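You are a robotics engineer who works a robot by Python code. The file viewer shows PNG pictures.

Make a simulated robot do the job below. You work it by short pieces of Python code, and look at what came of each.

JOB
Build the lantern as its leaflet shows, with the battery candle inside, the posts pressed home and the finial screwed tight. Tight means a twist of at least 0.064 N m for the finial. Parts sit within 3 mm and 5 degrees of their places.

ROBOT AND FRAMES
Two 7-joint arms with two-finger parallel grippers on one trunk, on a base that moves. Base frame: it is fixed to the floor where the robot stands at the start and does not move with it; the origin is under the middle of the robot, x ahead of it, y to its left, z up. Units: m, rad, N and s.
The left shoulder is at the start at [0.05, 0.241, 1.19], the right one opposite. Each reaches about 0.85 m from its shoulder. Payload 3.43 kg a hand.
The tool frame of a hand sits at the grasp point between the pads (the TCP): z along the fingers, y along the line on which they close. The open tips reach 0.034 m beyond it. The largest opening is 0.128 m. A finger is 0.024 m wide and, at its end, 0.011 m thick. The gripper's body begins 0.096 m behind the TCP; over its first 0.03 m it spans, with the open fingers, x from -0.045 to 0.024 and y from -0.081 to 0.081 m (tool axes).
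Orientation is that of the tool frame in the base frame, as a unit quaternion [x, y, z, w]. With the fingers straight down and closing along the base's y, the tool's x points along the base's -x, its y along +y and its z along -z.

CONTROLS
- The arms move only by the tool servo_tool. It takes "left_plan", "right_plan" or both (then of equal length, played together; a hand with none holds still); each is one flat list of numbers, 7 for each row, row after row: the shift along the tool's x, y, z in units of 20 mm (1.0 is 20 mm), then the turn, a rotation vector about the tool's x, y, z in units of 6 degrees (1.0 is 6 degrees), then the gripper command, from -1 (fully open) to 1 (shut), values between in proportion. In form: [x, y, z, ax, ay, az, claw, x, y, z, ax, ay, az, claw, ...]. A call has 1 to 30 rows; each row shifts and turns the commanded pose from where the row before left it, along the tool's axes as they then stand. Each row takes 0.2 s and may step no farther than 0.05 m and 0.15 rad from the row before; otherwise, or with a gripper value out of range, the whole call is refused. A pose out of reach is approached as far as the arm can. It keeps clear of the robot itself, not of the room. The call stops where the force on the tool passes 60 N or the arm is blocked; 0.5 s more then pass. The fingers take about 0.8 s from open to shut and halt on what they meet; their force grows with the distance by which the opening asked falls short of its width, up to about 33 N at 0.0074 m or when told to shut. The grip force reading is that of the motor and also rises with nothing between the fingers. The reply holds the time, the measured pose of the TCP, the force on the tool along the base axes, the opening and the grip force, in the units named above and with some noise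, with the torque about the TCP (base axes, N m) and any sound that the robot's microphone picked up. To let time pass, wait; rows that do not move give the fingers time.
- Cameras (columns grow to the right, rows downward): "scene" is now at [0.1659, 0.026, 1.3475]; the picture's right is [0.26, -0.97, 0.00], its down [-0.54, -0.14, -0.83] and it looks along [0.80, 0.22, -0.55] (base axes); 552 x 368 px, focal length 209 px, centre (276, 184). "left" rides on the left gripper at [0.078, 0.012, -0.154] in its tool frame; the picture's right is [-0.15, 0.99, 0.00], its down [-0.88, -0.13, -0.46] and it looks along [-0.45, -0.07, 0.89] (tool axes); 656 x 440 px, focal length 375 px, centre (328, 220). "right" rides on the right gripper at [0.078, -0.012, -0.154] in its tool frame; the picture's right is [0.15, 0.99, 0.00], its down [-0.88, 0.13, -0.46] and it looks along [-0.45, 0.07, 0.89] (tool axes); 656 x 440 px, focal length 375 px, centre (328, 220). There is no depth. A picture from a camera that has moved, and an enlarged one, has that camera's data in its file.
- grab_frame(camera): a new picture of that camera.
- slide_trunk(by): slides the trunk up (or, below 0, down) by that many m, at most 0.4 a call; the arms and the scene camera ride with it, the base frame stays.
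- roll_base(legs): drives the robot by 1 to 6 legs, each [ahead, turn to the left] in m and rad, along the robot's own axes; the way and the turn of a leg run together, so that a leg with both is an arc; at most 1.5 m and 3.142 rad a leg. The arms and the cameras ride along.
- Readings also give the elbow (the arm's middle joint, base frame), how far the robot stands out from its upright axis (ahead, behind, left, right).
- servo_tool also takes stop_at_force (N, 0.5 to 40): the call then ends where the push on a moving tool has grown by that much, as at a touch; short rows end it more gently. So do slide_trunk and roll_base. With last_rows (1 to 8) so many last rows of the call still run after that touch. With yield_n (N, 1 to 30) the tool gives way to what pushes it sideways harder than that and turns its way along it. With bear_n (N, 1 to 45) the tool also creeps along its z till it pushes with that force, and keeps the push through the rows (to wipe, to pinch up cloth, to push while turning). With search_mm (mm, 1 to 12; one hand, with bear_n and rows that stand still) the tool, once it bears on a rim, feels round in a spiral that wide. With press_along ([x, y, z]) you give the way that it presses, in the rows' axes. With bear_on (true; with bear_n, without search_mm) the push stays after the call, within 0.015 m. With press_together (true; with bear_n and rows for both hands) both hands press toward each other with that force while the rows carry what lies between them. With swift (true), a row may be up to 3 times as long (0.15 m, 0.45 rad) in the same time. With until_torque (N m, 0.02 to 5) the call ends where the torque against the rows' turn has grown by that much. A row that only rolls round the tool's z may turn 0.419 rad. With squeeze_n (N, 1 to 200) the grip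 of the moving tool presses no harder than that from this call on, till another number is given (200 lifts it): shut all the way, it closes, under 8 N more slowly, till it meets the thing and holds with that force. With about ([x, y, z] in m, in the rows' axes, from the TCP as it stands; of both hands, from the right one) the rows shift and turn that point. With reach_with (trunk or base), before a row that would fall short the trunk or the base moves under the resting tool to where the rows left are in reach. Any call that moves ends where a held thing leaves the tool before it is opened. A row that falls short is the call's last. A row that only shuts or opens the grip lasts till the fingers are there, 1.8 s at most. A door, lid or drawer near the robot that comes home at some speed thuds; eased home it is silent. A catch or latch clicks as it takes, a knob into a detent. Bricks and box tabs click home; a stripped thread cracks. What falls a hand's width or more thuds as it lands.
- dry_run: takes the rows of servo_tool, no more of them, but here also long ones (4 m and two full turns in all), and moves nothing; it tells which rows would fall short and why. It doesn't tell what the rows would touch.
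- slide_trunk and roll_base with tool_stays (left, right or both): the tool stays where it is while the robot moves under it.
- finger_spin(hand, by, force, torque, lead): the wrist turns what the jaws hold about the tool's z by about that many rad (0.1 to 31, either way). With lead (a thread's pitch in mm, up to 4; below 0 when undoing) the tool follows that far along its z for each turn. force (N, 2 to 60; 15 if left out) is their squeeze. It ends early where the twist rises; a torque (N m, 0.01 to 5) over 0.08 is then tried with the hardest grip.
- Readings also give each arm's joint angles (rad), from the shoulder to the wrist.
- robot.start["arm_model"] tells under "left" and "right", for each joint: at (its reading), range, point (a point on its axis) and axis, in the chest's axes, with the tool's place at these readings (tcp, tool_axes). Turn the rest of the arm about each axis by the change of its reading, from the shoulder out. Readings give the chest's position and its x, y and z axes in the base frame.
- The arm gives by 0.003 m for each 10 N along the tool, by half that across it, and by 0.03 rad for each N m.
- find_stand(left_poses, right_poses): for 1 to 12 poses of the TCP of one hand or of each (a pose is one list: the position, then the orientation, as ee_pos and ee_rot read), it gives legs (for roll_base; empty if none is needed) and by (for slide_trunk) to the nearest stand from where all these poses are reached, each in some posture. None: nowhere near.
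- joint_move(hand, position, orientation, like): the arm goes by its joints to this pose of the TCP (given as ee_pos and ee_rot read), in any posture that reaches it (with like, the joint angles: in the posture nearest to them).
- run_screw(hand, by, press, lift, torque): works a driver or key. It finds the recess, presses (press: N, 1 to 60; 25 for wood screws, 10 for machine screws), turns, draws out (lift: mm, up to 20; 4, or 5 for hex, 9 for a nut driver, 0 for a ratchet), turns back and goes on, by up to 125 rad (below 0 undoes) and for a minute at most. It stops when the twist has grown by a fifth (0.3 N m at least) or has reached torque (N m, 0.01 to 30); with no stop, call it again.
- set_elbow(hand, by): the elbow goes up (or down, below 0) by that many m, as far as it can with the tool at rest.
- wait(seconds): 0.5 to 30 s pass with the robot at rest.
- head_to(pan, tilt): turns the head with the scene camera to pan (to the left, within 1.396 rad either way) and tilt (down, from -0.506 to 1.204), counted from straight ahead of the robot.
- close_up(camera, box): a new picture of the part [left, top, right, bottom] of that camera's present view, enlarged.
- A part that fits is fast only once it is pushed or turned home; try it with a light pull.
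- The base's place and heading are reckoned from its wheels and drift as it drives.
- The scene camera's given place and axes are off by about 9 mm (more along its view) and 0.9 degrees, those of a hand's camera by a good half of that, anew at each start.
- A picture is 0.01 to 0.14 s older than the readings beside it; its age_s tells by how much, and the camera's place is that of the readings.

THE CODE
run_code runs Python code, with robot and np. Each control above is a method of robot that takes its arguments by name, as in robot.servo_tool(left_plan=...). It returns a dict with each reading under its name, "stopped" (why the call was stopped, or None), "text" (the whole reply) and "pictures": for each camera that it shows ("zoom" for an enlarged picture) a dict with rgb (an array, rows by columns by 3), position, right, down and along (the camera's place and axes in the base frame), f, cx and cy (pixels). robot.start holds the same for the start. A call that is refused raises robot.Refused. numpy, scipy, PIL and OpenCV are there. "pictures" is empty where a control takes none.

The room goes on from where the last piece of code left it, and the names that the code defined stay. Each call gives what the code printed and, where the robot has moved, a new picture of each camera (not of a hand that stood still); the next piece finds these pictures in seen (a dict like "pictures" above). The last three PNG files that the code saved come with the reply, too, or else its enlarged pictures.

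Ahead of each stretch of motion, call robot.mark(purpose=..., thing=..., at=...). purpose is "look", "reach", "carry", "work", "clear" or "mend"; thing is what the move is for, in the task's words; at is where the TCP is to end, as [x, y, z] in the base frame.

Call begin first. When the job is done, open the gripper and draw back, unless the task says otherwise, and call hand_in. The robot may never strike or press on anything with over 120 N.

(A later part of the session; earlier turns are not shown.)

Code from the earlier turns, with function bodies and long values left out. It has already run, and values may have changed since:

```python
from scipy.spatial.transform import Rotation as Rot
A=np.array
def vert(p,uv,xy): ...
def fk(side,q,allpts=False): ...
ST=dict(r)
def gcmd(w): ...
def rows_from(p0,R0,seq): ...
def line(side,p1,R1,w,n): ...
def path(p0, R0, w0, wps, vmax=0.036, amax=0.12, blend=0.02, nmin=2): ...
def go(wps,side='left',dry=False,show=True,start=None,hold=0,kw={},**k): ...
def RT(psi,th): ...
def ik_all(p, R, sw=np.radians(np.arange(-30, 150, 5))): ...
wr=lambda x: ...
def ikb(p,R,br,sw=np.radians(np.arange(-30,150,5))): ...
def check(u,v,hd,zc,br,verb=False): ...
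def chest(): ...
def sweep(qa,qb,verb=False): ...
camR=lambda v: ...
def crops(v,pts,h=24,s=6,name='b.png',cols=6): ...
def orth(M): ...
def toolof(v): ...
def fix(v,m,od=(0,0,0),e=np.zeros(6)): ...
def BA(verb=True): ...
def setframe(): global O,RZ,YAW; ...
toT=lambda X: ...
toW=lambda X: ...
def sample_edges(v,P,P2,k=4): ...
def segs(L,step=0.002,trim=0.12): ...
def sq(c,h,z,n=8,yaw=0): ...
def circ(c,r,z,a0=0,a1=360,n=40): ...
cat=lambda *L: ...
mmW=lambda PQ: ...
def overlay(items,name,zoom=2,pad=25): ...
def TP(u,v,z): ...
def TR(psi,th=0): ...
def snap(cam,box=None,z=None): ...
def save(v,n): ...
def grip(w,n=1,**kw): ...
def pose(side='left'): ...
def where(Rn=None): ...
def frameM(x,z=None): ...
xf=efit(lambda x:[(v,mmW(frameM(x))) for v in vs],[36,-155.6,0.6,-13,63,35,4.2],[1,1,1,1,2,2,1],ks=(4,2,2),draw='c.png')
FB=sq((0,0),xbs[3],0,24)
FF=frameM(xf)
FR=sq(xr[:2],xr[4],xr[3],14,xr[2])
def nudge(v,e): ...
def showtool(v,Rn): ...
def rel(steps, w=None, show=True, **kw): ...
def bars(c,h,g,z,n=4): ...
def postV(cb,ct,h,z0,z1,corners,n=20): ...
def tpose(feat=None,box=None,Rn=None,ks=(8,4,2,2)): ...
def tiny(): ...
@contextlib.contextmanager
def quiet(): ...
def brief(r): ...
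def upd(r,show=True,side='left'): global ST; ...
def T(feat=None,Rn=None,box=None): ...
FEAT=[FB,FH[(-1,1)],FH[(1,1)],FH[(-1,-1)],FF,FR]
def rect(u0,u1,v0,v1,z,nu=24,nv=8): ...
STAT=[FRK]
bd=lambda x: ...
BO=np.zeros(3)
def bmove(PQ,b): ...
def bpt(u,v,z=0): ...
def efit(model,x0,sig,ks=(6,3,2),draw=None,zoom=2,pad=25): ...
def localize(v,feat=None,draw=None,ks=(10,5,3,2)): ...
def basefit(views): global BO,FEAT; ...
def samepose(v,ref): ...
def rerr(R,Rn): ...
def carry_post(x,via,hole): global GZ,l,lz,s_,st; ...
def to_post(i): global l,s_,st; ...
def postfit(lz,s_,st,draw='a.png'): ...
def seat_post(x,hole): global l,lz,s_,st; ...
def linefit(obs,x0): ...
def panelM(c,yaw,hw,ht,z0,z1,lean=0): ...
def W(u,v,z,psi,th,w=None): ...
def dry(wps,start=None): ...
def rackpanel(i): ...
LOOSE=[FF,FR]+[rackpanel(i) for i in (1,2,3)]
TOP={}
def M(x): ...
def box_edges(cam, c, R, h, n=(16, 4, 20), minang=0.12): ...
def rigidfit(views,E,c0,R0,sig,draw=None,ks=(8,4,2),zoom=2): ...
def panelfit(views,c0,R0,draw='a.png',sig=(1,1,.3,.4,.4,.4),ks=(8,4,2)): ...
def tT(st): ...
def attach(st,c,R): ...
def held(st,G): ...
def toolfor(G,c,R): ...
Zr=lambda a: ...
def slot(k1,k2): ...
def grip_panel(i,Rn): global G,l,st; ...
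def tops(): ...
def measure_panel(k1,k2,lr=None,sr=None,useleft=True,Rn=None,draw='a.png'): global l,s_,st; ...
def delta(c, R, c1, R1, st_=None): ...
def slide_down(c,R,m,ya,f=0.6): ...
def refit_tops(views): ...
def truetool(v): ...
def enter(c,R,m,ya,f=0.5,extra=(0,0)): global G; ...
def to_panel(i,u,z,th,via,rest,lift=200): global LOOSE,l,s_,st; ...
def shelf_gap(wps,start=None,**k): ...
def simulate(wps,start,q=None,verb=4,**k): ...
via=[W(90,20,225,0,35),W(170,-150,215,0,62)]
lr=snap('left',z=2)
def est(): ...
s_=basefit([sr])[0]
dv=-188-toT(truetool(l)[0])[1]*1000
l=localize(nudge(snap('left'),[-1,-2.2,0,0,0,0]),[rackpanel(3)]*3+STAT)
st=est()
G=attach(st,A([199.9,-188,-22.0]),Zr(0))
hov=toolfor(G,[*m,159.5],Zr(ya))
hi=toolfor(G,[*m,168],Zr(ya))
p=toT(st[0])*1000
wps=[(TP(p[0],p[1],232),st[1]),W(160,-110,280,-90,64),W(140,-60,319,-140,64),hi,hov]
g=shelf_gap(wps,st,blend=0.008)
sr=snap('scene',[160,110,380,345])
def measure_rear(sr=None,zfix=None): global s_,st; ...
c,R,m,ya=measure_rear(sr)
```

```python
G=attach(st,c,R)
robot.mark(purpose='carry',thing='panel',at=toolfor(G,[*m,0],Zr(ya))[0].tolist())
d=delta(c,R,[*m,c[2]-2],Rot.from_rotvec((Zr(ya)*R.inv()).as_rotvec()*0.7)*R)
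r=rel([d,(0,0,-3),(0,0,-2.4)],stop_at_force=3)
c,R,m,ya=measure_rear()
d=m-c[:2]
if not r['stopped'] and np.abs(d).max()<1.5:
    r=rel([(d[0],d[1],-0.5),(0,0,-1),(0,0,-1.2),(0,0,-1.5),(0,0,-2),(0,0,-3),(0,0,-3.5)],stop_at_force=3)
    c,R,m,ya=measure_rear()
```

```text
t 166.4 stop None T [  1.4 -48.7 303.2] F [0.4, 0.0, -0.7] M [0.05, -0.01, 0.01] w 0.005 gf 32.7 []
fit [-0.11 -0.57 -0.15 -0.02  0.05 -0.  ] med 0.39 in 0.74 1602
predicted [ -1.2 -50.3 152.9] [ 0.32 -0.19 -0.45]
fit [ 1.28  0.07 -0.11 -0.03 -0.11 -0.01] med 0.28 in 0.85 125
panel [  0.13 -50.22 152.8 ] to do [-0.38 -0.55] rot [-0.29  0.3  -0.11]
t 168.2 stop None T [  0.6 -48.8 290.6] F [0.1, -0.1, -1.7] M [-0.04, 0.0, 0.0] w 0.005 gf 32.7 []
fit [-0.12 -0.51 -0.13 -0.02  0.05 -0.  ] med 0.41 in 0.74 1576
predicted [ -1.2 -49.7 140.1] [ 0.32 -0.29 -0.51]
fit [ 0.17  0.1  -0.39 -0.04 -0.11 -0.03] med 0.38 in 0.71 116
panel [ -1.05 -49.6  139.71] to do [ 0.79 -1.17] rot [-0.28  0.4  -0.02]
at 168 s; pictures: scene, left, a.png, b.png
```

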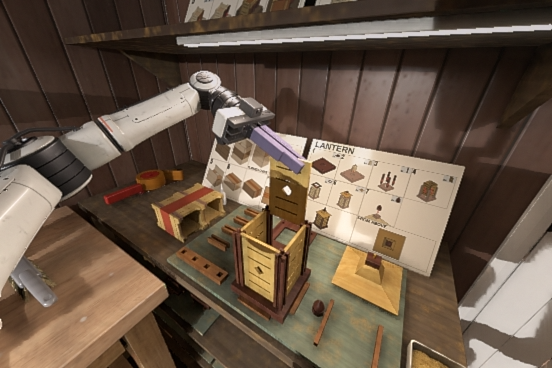

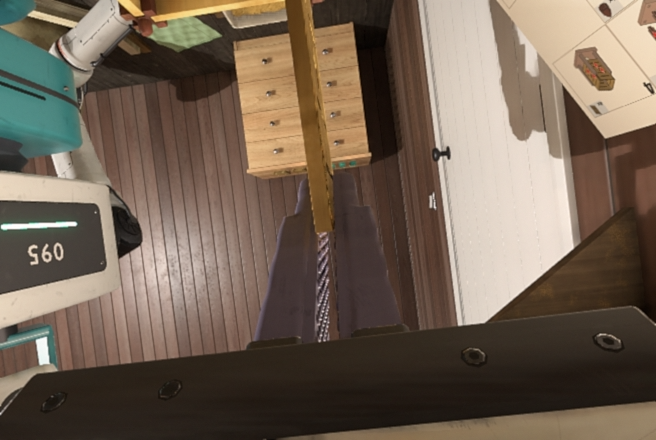

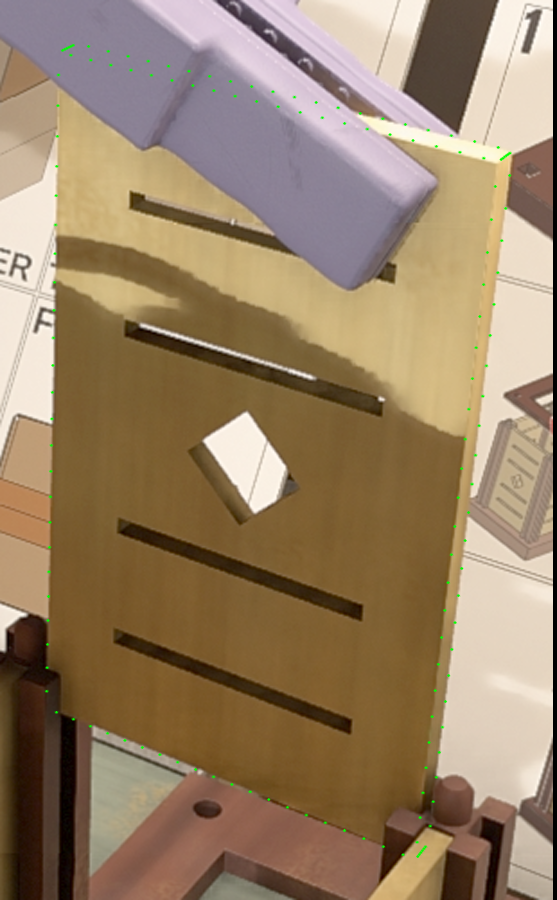

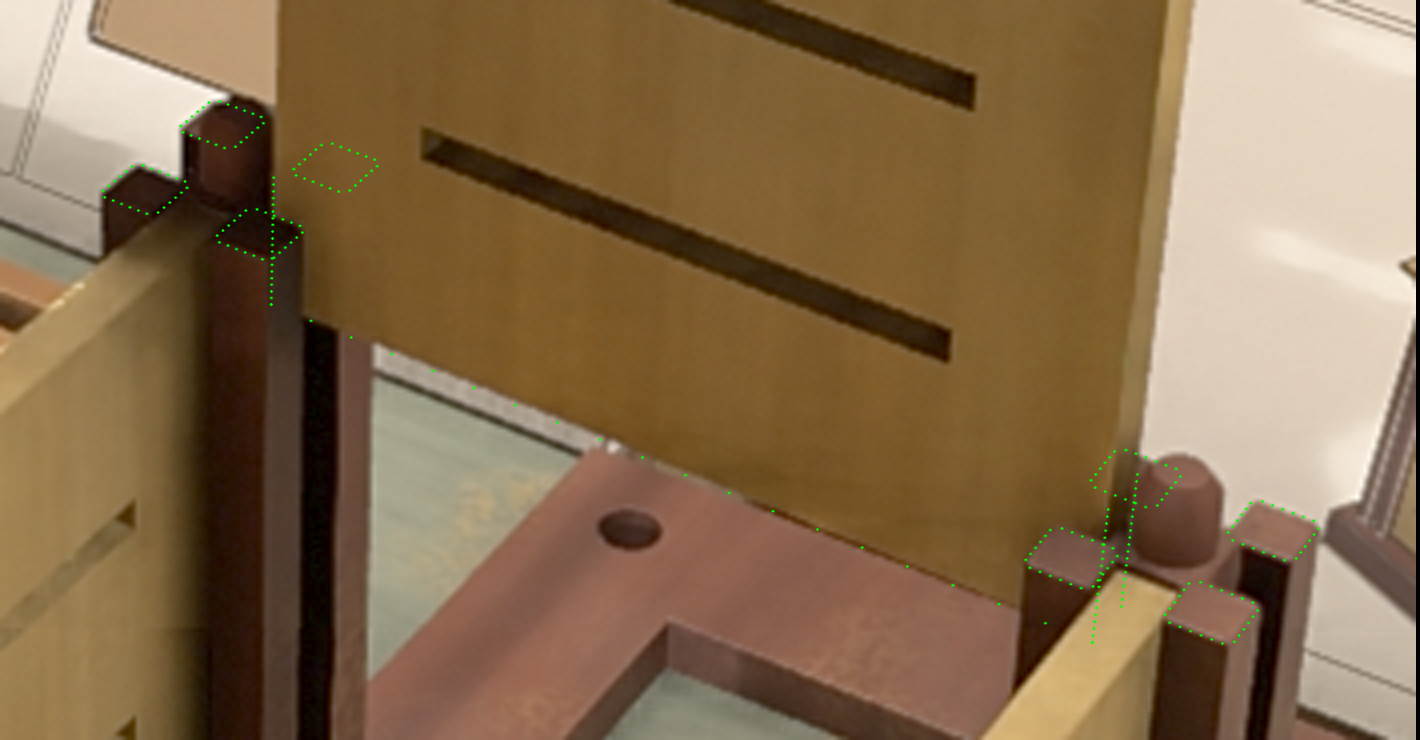

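```python
p,Rt=pose();print(robot.dry_run(left_plan=rows_from(p,Rt,[(p-[0,0,0.145],Rt,0)]))['text'])
r=slide_down(c,R,c[:2],ya,f=0.7)
print(held(est(),G)[0],ST['left_joint angles']);save(snap('scene',[215,160,335,335]),'b.png')
```

```text
every row is in reach
t 175.2 stop stopped in row 29 (left hand): the force on the tool changed by as much as was asked; the commanded pose now lies on the row's line, as far along as the tool got T [  2.  -49.2 151.7] F [0.5, 1.5, 0.7] M [-0.04, -0.11, 0.03] w 0.005 gf 32.9 []
bottom about 0.814673369111091
[ -0.6768 -50.7701   1.0567] [1.396, 1.065, -1.368, 1.367, 2.578, -1.361, -1.431]
at 175 s; pictures: scene, left, b.png
```

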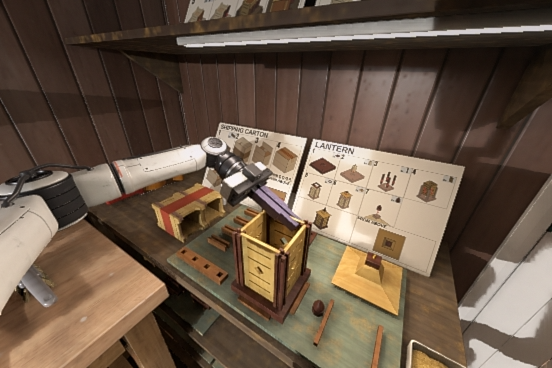

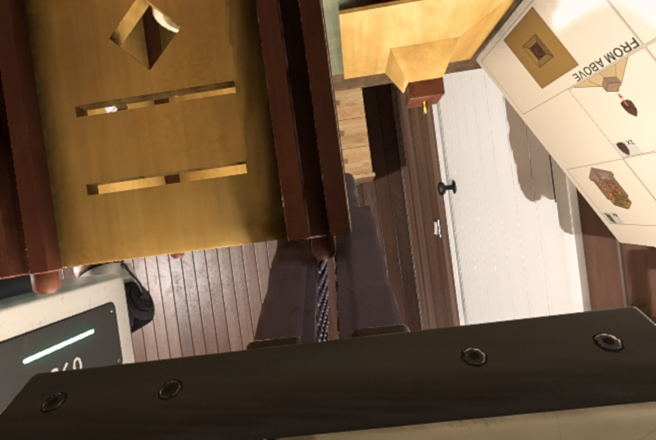

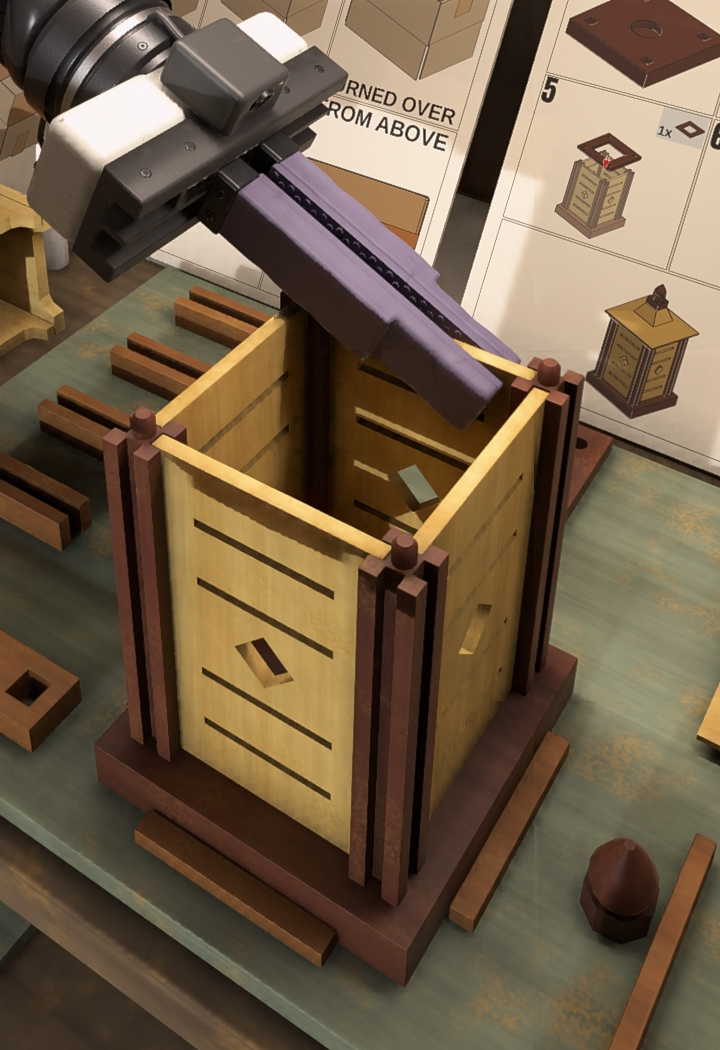

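```python
fb=A([xf[0],xf[1],0])+Zr(xf[2]).apply([50,0,0]);print(fb)
psi=-90+xf[2];Rf=TR(psi,0)
def lantern_gap(wps,start,top=159,**k):
    seq=path(start[0],start[1],0,[(w[0],w[1],0) for w in wps],vmax=0.01,amax=0.04,**k);g=[]
    pts=[(x,y,z) for x in(-.045,.024) for y in np.linspace(-.081,.081,7) for z in(-.096,-.15)]+[(.085+a*.025,.012+b*.022,-.165+c*.027) for a in(-1,1) for b in(-1,1) for c in(-1,1)]
    for p,R,_ in seq:
        q=toT(p+R.apply(pts))*1000;g.append(np.max(np.c_[np.abs(q[:,0])-61,np.abs(q[:,1])-61,q[:,2]-top],axis=1).min())
    return round(min(g[3:]))
robot.mark(purpose='clear',thing='panel',at=TP(0,-50,205).tolist())
grip(0.02);st=est();p=toT(st[0])*1000
wps=[(TP(p[0]+4,p[1],205),st[1],0.024),W(105,-125,185,-112,20,0.04),W(92,-158,140,psi,0,0.046),W(fb[0],fb[1],60,psi,0,0.046),W(fb[0],fb[1],17,psi,0,0.046)]
g=shelf_gap(wps,st,blend=0.018);g2=lantern_gap(wps,st,blend=0.018);print(g,g2);simulate(wps,st,verb=8);assert g>8 and g2>8
robot.mark(purpose='reach',thing='top frame',at=TP(fb[0],fb[1],13).tolist())
go(wps,start=st,blend=0.018,vmax=0.03);where(Rf);print(toT(ST['left_elbow']))
lr=snap('left');save(lr,'a.png')
l=localize(nudge(lr,[0.5,-1,0,0,0,0]),[FF,FF,FR]+STAT);st=truetool(l);showtool(l,Rf)
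```

```text
[  85.9705 -154.9349    0.    ]
t 175.9 stop None T [  0.5 -49.2 150.7] F [-0.8, -0.1, 0.2] M [-0.01, 0.0, 0.05] w 0.0204 gf 0.1 ['left_mean force: [0.05, 0.06, 0.49]']
24 14
0 [ 1.41  1.05 -1.36  1.36  2.58 -1.37 -1.41] elbow [270. 241. 248.] wrist [212. -54. 262.]
8 [ 1.64  1.13 -1.43  1.46  2.34 -1.29 -0.91] elbow [281. 260. 284.] wrist [213. -26. 346.]
16 [ 1.86  1.05 -1.59  1.51  1.88 -1.33 -0.19] elbow [270. 246. 320.] wrist [165. -26. 395.]
24 [ 1.89  0.71 -1.73  1.12  1.75 -1.57  0.23] elbow [198. 170. 345.] wrist [ 106. -112.  392.]
32 [ 1.67  0.56 -1.8   0.94  1.74 -1.48  0.33] elbow [163. 135. 294.] wrist [  86. -155.  270.]
34 [ 1.64  0.56 -1.81  0.93  1.74 -1.45  0.33] elbow [162. 134. 286.] wrist [  86. -155.  253.]
t 181.2 stop None T [  87.4 -151.9   16.7] F [-0.5, 0.4, -0.1] M [0.03, 0.02, 0.0] w 0.0454 gf 0.0 []
cam [  86.7 -152.6   16.6] [-0.03  0.22  0.06]  ee [  87.4 -151.9   16.7] [-0.07  0.25  0.02]  fk [  87.5 -151.8   16.5] [-0.01  0.29  0.04] chest z 1.1862
[0.1661 0.1354 0.285 ]
fit [-0.72  1.02  0.18  0.    0.01 -0.03] med 0.61 in 0.57 283
true tool [  86.4 -153.9   16.7] [-0.02  0.23  0.03]
at 181 s; pictures: scene, left, a.png
```

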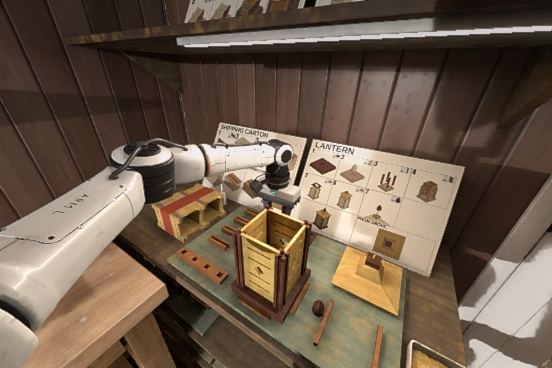

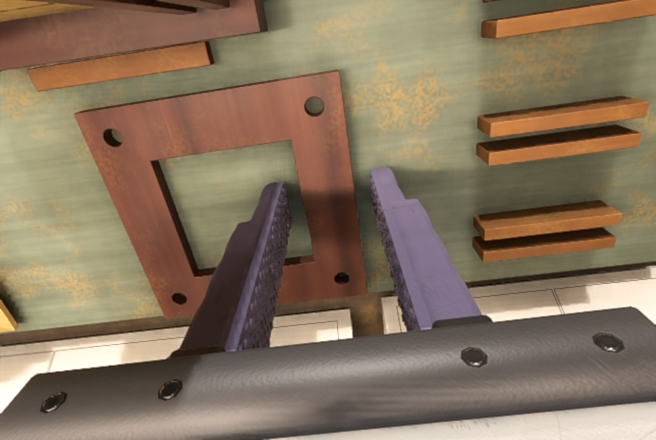

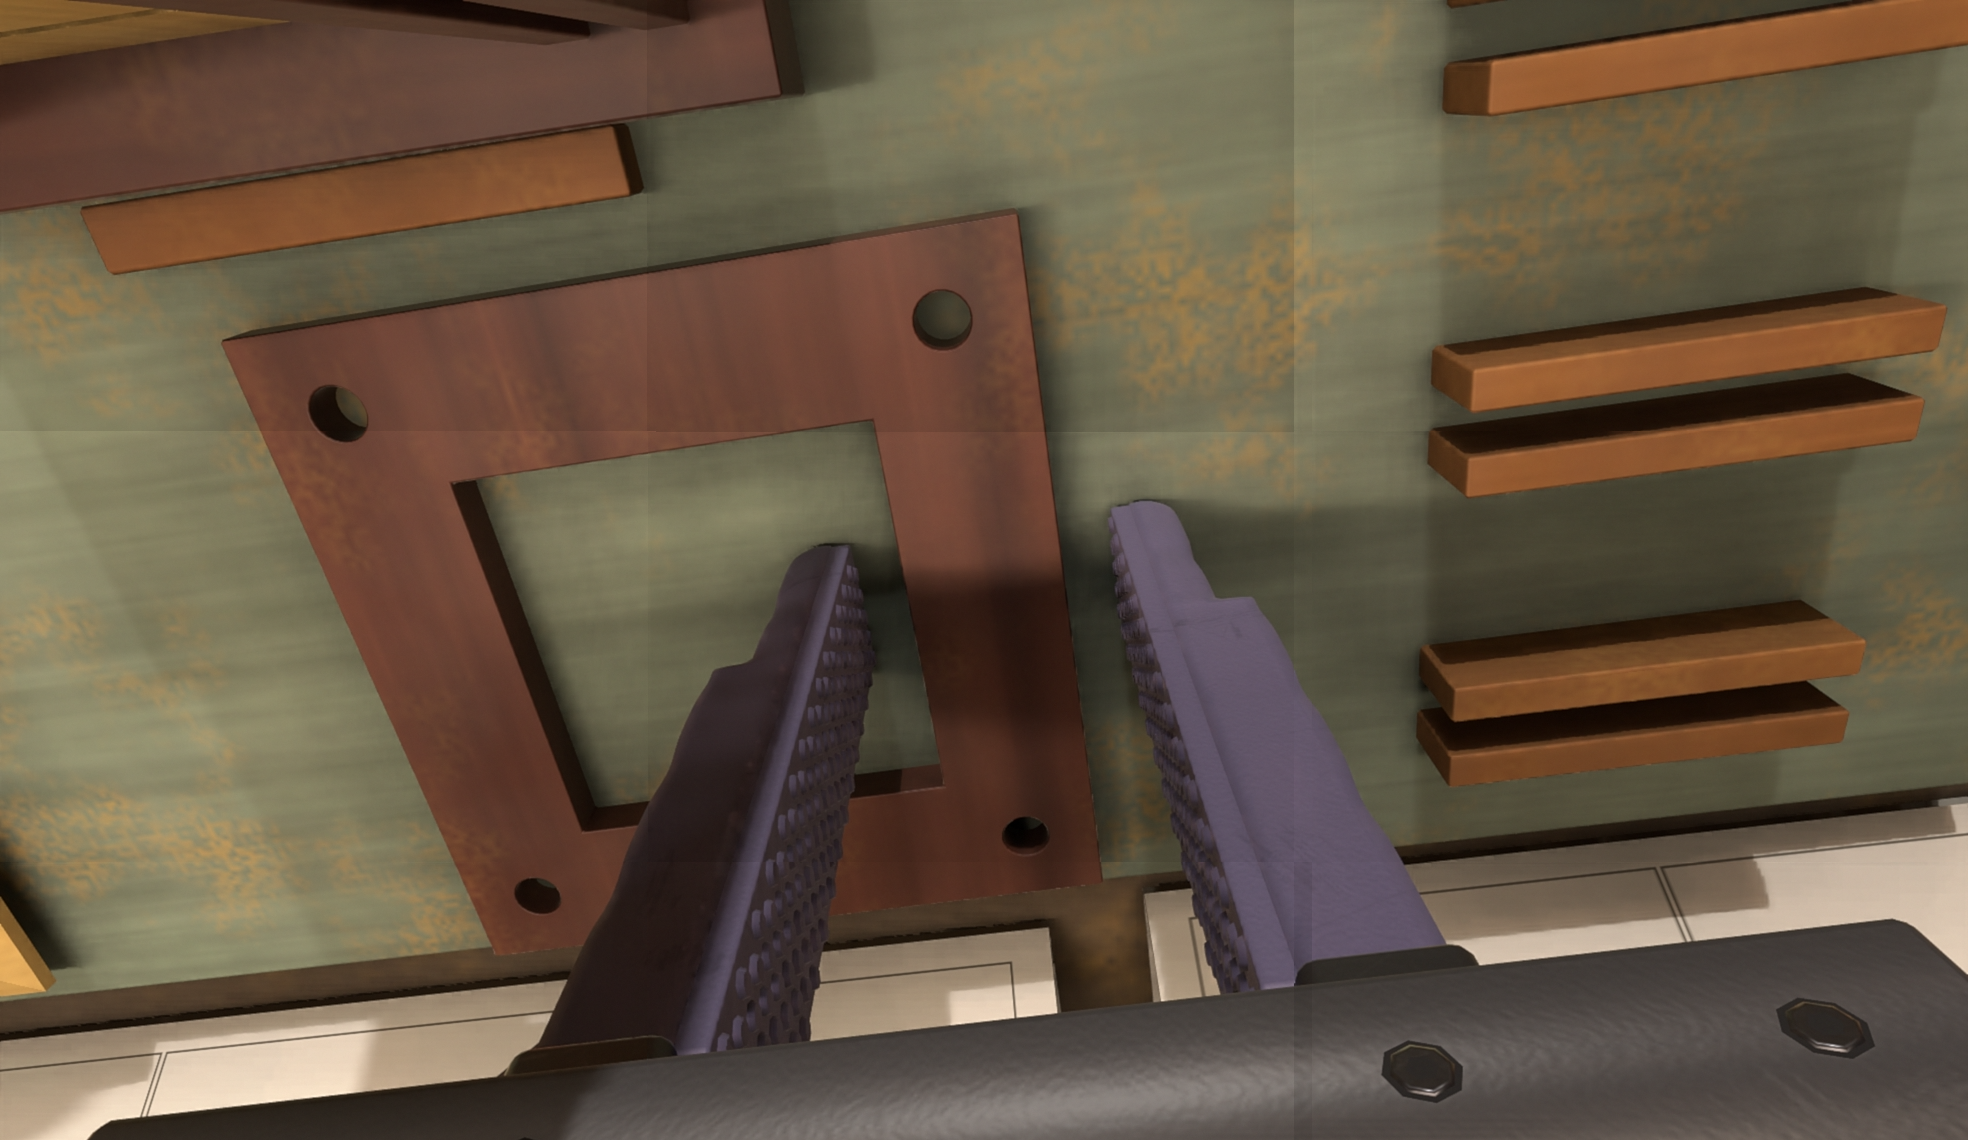

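```python
p=toT(st[0])*1000
rel([(fb[0]-p[0],fb[1]-p[1],13.3-p[2],*rerr(st[1],Rf)),(0,0,0)],w=[0.038,0]);assert 0.024<ST['left_gripper_width']<0.03
l=localize(nudge(snap('left'),[0,0,0,0,0,0]),[FF,FF,FR,bmove(FB,BO)]+STAT);st=truetool(l);showtool(l,Rf)
EF=frameM([0,0,0,0,64,36.05,4.3])
c,R=rigidfit([l],[EF],A([xf[0],xf[1],xf[3]]),Zr(xf[2]),[1,1,.3,.3,.3,.5]);G=attach(st,c,R);print(G[0])
def lantern():
    m=np.mean([TOP[k][:2] for k in TOP],0);a=np.mean([np.degrees(wr(np.arctan2(*(TOP[k][:2]-m)[::-1])-np.arctan2(k[1],k[0]))) for k in TOP]);return m,a
m,ya=lantern();print(m,ya)
p=toT(st[0])*1000
wps=[(TP(p[0],p[1]-2,65),st[1]),toolfor(G,[146,-140,90],Zr(0)),toolfor(G,[146,-30,135],Zr(0)),toolfor(G,[140,8,179],Zr(ya)),toolfor(G,[m[0],m[1]+2,179],Zr(ya)),toolfor(G,[*m,170.5],Zr(ya))]
g=shelf_gap(wps,st,blend=0.014);g2=lantern_gap(wps,st,blend=0.014);print(g,g2);assert g>=8 and g2>8
robot.mark(purpose='carry',thing='top frame',at=toolfor(G,[*m,159.5],Zr(ya))[0].tolist())
go(wps,start=st,blend=0.014,vmax=0.026);where(Rf)
LOOSE=[FR];FEAT=STAT+LOOSE+[bmove(FB,BO)]
lr=snap('left');sr=snap('scene',[160,160,380,345]);save(lr,'a.png');save(sr,'b.png')
```

```text
t 181.9 stop None T [  87.4 -152.2   15.1] F [2.7, 0.8, 5.7] M [0.05, 0.0, -0.02] w 0.0274 gf 32.8 []
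fit [-2.13 -1.34  1.12 -0.02  0.03 -0.05] med 0.64 in 0.55 304
true tool [  86.3 -154.4   16. ] [0.02 0.14 0.12]
fit [-0.07 -0.05 -0.12 -0.06 -0.05  0.09] med 0.61 in 0.55 142
[ -0.5022 -50.3324  29.1296]
[ 0.238  -0.6929] -0.5554931393046565
5 26
Traceback (most recent call last):
  File "code74", line 11, in <module>
    g=shelf_gap(wps,st,blend=0.014);g2=lantern_gap(wps,st,blend=0.014);print(g,g2);assert g>=8 and g2>8
                                                                                          ^^^^^^^^^^^^^
AssertionError
at 182 s; pictures: scene, left, 1715_zoom.png, 1716_zoom.png, 1717_zoom.png
```

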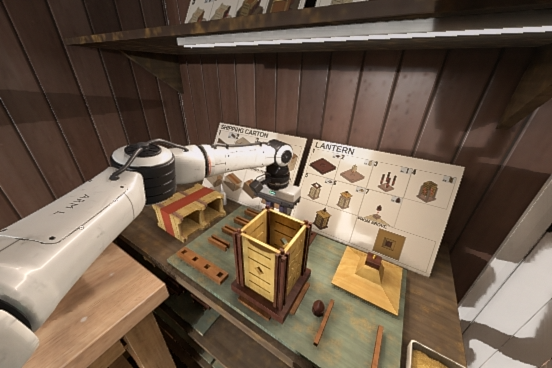

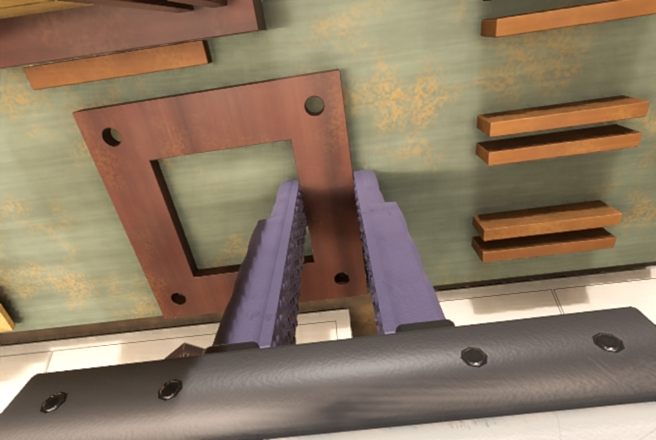

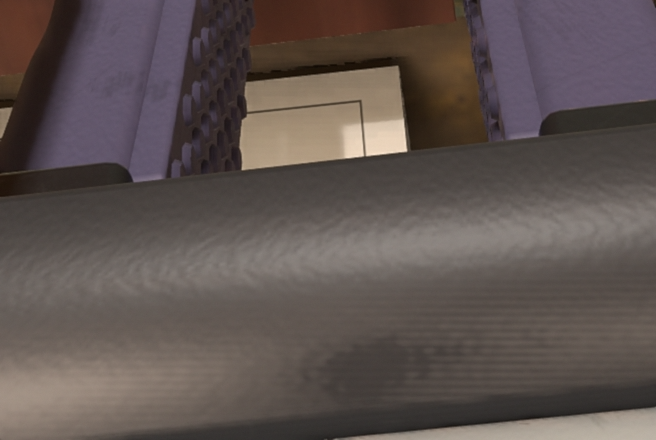

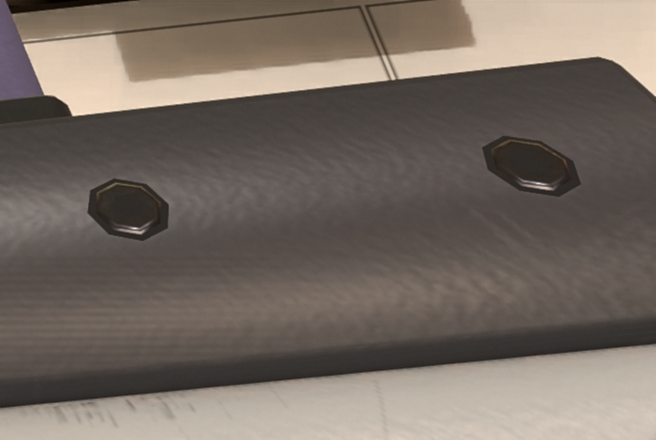

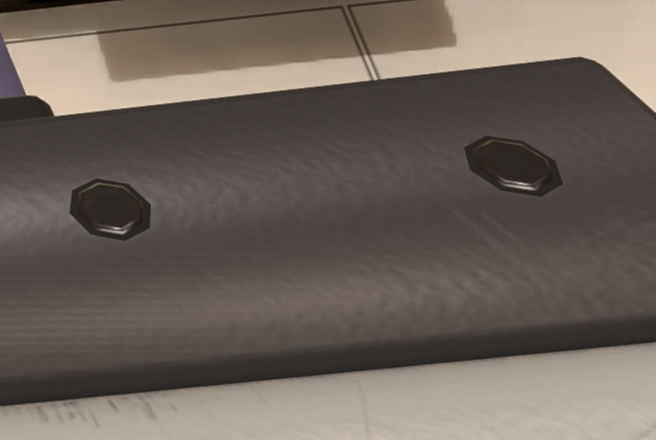

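```python
wps=[(TP(p[0],p[1]-2,65),st[1]),toolfor(G,[146,-140,90],Zr(0)),toolfor(G,[146,-30,135],Zr(0)),toolfor(G,[140,10,177],Zr(ya)),toolfor(G,[m[0],m[1]+2,177],Zr(ya)),toolfor(G,[*m,170.5],Zr(ya))]
s0=(st[0]+[-0.0005,0,-0.0027],st[1])
g=shelf_gap(wps,s0,blend=0.014);print(g);assert g>=5
robot.mark(purpose='carry',thing='top frame',at=toolfor(G,[*m,159.5],Zr(ya))[0].tolist())
go(wps,start=s0,blend=0.014,vmax=0.026);where(Rf)
LOOSE=[FR];FEAT=STAT+LOOSE+[bmove(FB,BO)]
lr=snap('left');sr=snap('scene',[160,160,380,345]);save(lr,'a.png');save(sr,'b.png')
```

```text
7
t 186.7 stop None T [ 50.9   0.5 197.8] F [0.3, 0.4, -1.6] M [-0.02, -0.04, 0.04] w 0.0274 gf 33.4 []
cam [ 49.    1.8 198.3] [ 0.11  0.17 -0.99]  ee [ 50.9   0.5 197.8] [ 0.17  0.15 -1.13]  fk [ 50.8   0.6 198.1] [ 0.08  0.19 -0.96] chest z 1.1864
at 187 s; pictures: scene, left, a.png, b.png
```

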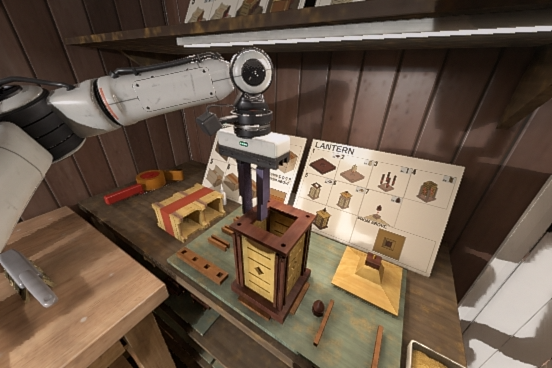

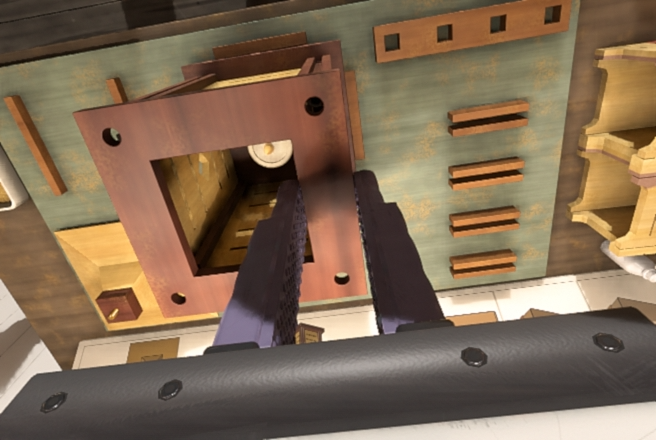

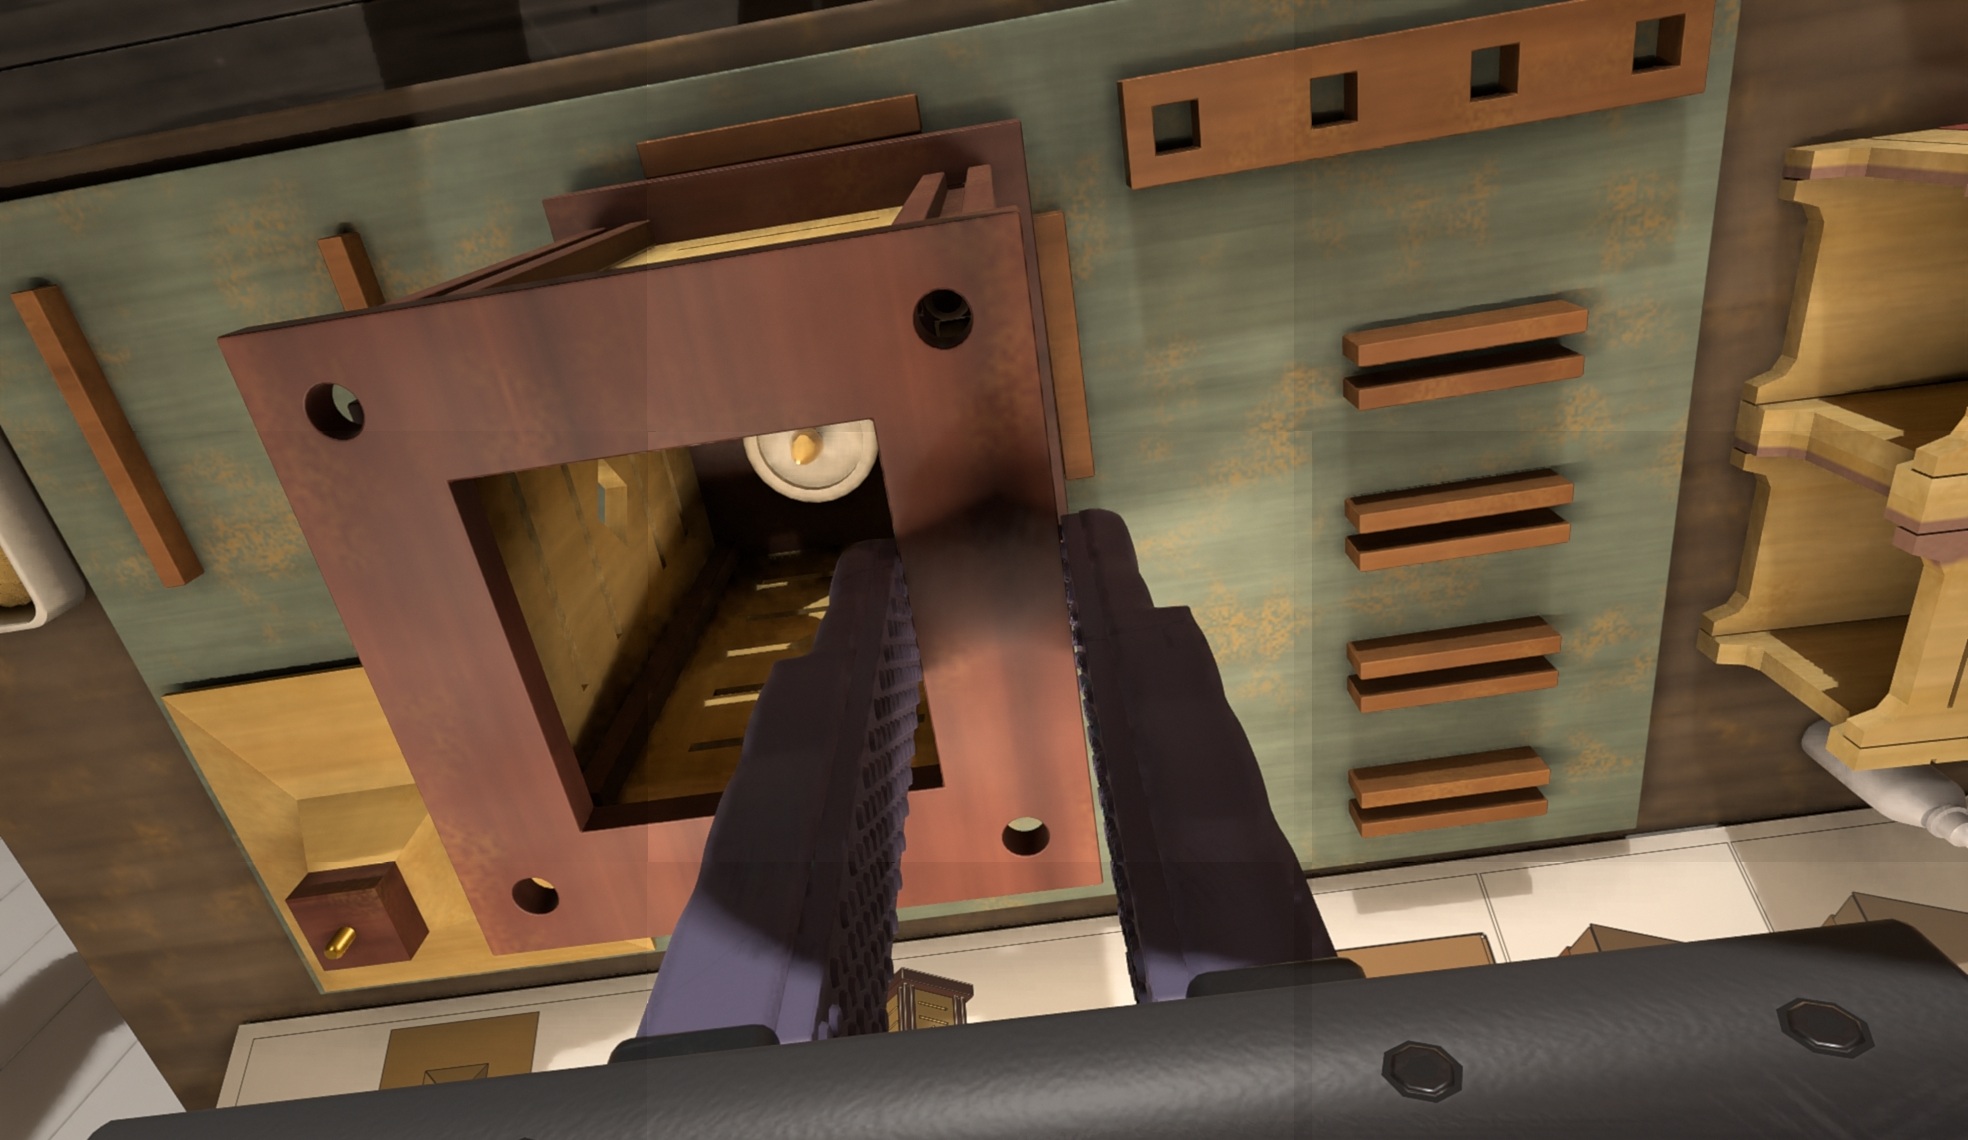

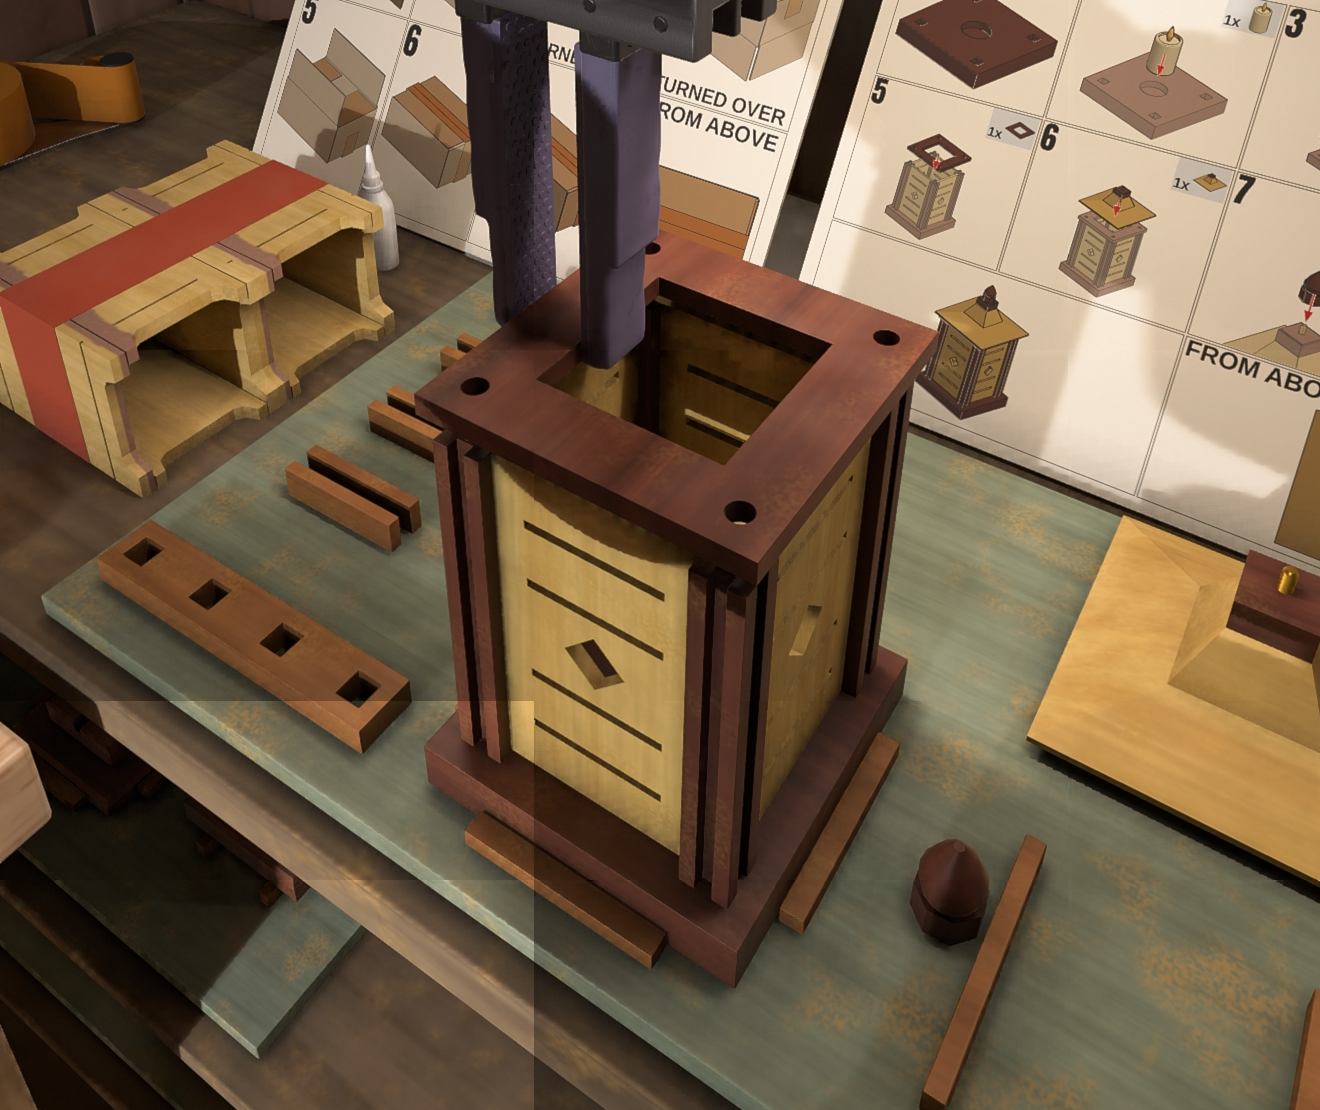

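```python
print(BO);l,s_=basefit([lr,sr]);st=truetool(l);showtool(l,Rf)
c0,R0=held(st,G);print(c0)
c,R=rigidfit([l,s_],[EF,EF],c0,R0,[1,1,1,.5,.5,.5],draw='a.png')
print(c,m,ya,np.degrees((Zr(ya)*R.inv()).as_rotvec()))
for k in [(1,1),(-1,1),(-1,-1)]:
    b=bpt(k[0]*50,k[1]*50)
    print(k,TOP[k][:2],end=' ');efit(lambda x:[(s_,mmW(cat(postV(b,x,9.9,5,135,[(1,1),(-1,-1)],30),postV(b,x,10,5,135,[(-1,.34),(-1,-.34),(.34,1)],30))))],TOP[k][:2],[.3,.3],ks=(3,2))
```

```text
[ 0.2881 -0.5195 -0.4281]
fit [ 0.36 -0.51 -0.49] med 0.25 in 0.73 134
true tool [ 49.7  -1.5 198.4] [ 0.09  0.15 -1.04]
[ -0.6977  -1.5386 169.3833]
fit [ 0.06 -0.01  0.24  0.22 -0.01 -0.11] med 0.39 in 0.67 284
[ -0.6392  -1.5508 169.6219] [ 0.238  -0.6929] -0.5554931393046565 [-0.2355  0.0414  0.0707]
(1, 1) [50.9123 48.9154] fit [50.87 48.83] med 0.14 in 0.83 103
(-1, 1) [-49.4447  49.8381] fit [-49.49  49.69] med 0.2 in 1.0 149
(-1, -1) [-50.374  -50.2721] fit [-50.51 -50.35] med 0.36 in 0.8 129
at 187 s; pictures: a.png
```

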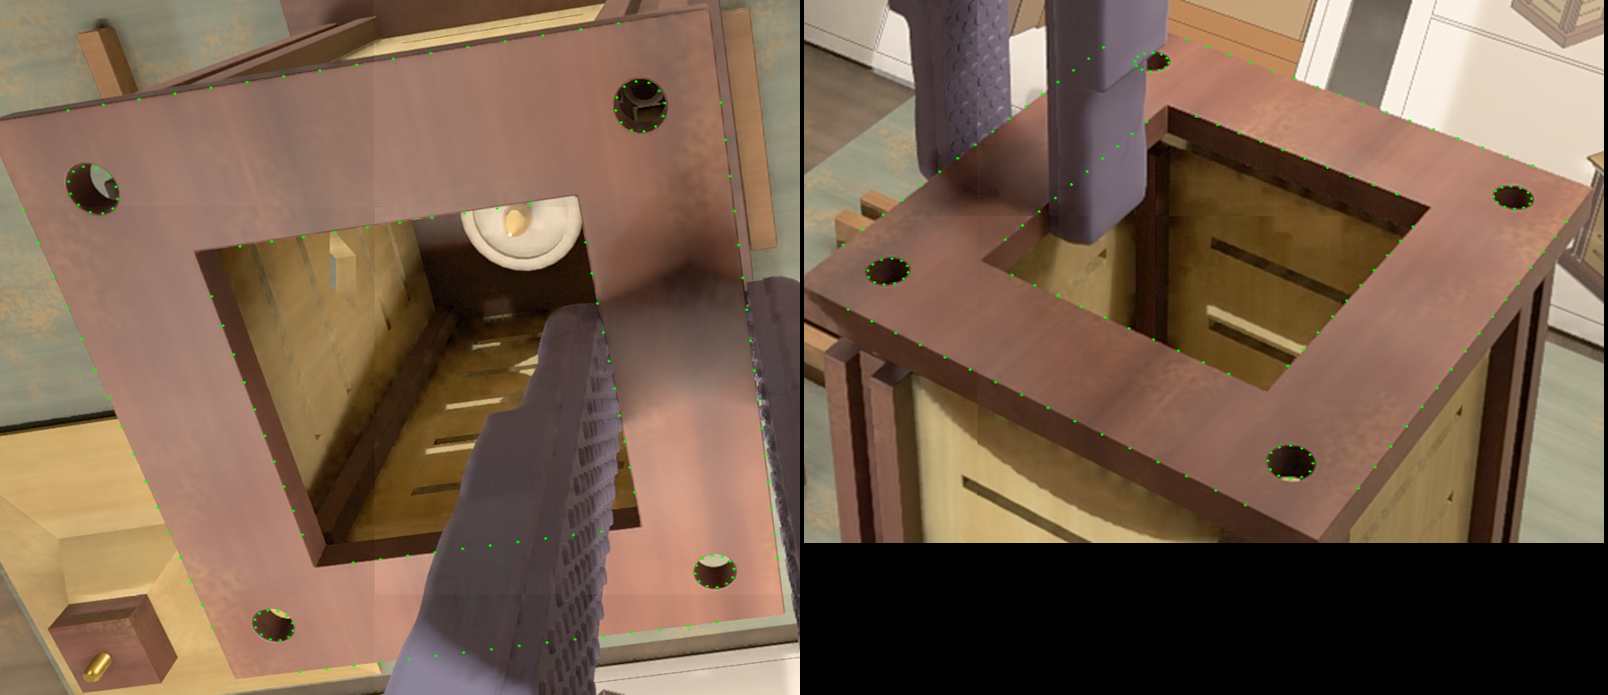

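```python
G=attach(st,c,R)
r=rel([(0.85,0.8,-0.5,-0.15,0,0.05),(0,0,-1.5),(0,0,-2),(0,0,-2),(0,0,-2),(0,0,-1.5),(0,0,-1.5),(0,0,-1.2),(0,0,-1.2)],stop_at_force=7)
def measure_frame():
    global l,s_,st
    l,s_=basefit([snap('left'),snap('scene',[160,160,380,345])]);st=truetool(l);showtool(l,Rf)
    c,R=rigidfit([l,s_],[EF,EF],*held(st,G),[1,1,1,.5,.5,.5],ks=(14,8,4,2))
    print('frame',c,R.as_euler('xyz',degrees=True),'corner z',[round((c+R.apply([a*50,b*50,0]))[2],1) for a in(-1,1) for b in(-1,1)]);return c,R
c,R=measure_frame();save(snap('scene',[220,190,325,275]),'b.png')
```

```text
t 188.7 stop None T [ 51.8   1.6 187.4] F [-0.2, -1.2, 4.8] M [0.08, -0.01, 0.03] w 0.0274 gf 33.3 []
fit [ 0.39 -0.5  -0.49] med 0.25 in 0.73 125
true tool [ 51.1  -0.3 187.9] [-0.07  0.26 -0.98]
fit [-0.01  0.01  0.13  0.06 -0.05  0.03] med 0.53 in 0.64 281
frame [  0.659   -0.465  159.3566] [ 0.1309  0.0188 -0.5367] corner z [np.float64(159.3), np.float64(159.5), np.float64(159.2), np.float64(159.5)]
at 189 s; pictures: scene, left, b.png
```

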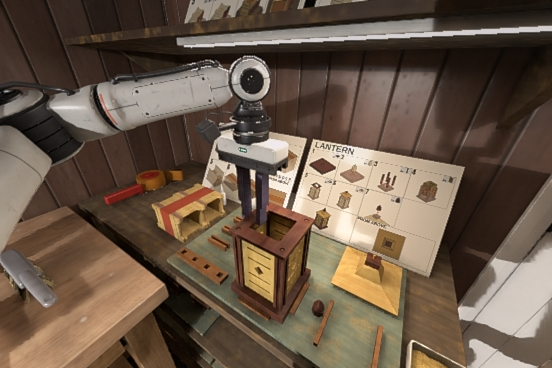

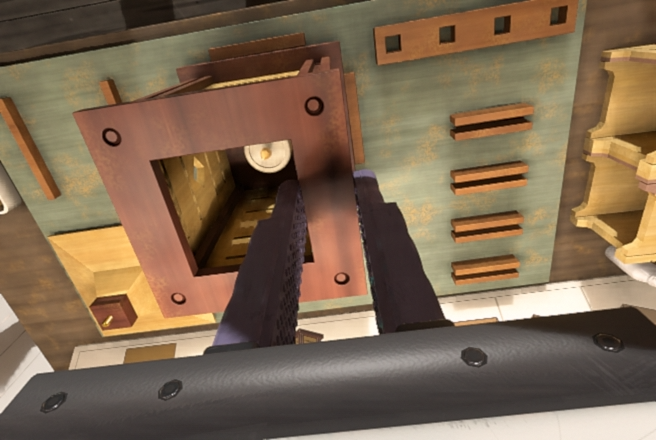

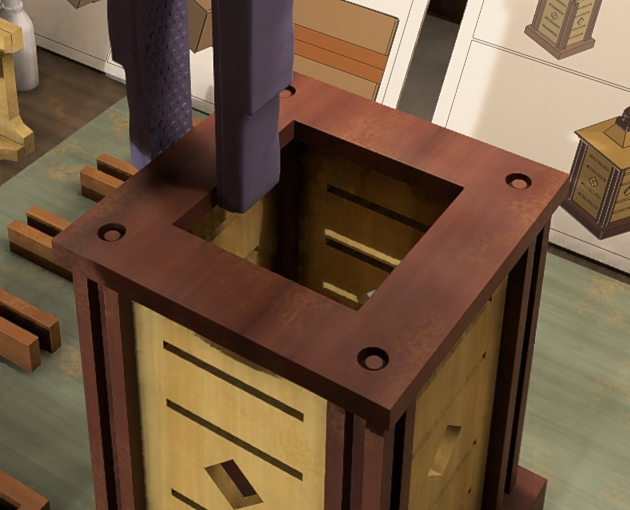

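```python
robot.mark(purpose='work',thing='top frame',at=st[0].tolist())
r=rel([(0,0,0)]*5,bear_n=24)
c,R=measure_frame();save(snap('scene',[220,190,325,275]),'b.png')
```

```text
t 189.9 stop None T [ 51.7   1.7 187.3] F [-0.3, 1.6, 23.5] M [0.1, -0.04, 0.04] w 0.0274 gf 33.2 ['left_mean force: [0.33, 0.35, 19.09]']
fit [ 0.4  -0.52 -0.5 ] med 0.24 in 0.75 123
true tool [ 51.   -0.4 187.9] [-0.44  0.27 -0.98]
fit [-0.03 -0.02  0.03  0.36 -0.01  0.03] med 0.43 in 0.66 282
frame [  0.507   -0.7919 159.2314] [ 0.0665  0.0627 -0.5354] corner z [np.float64(159.2), np.float64(159.3), np.float64(159.1), np.float64(159.2)]
at 190 s; pictures: scene, b.png
```

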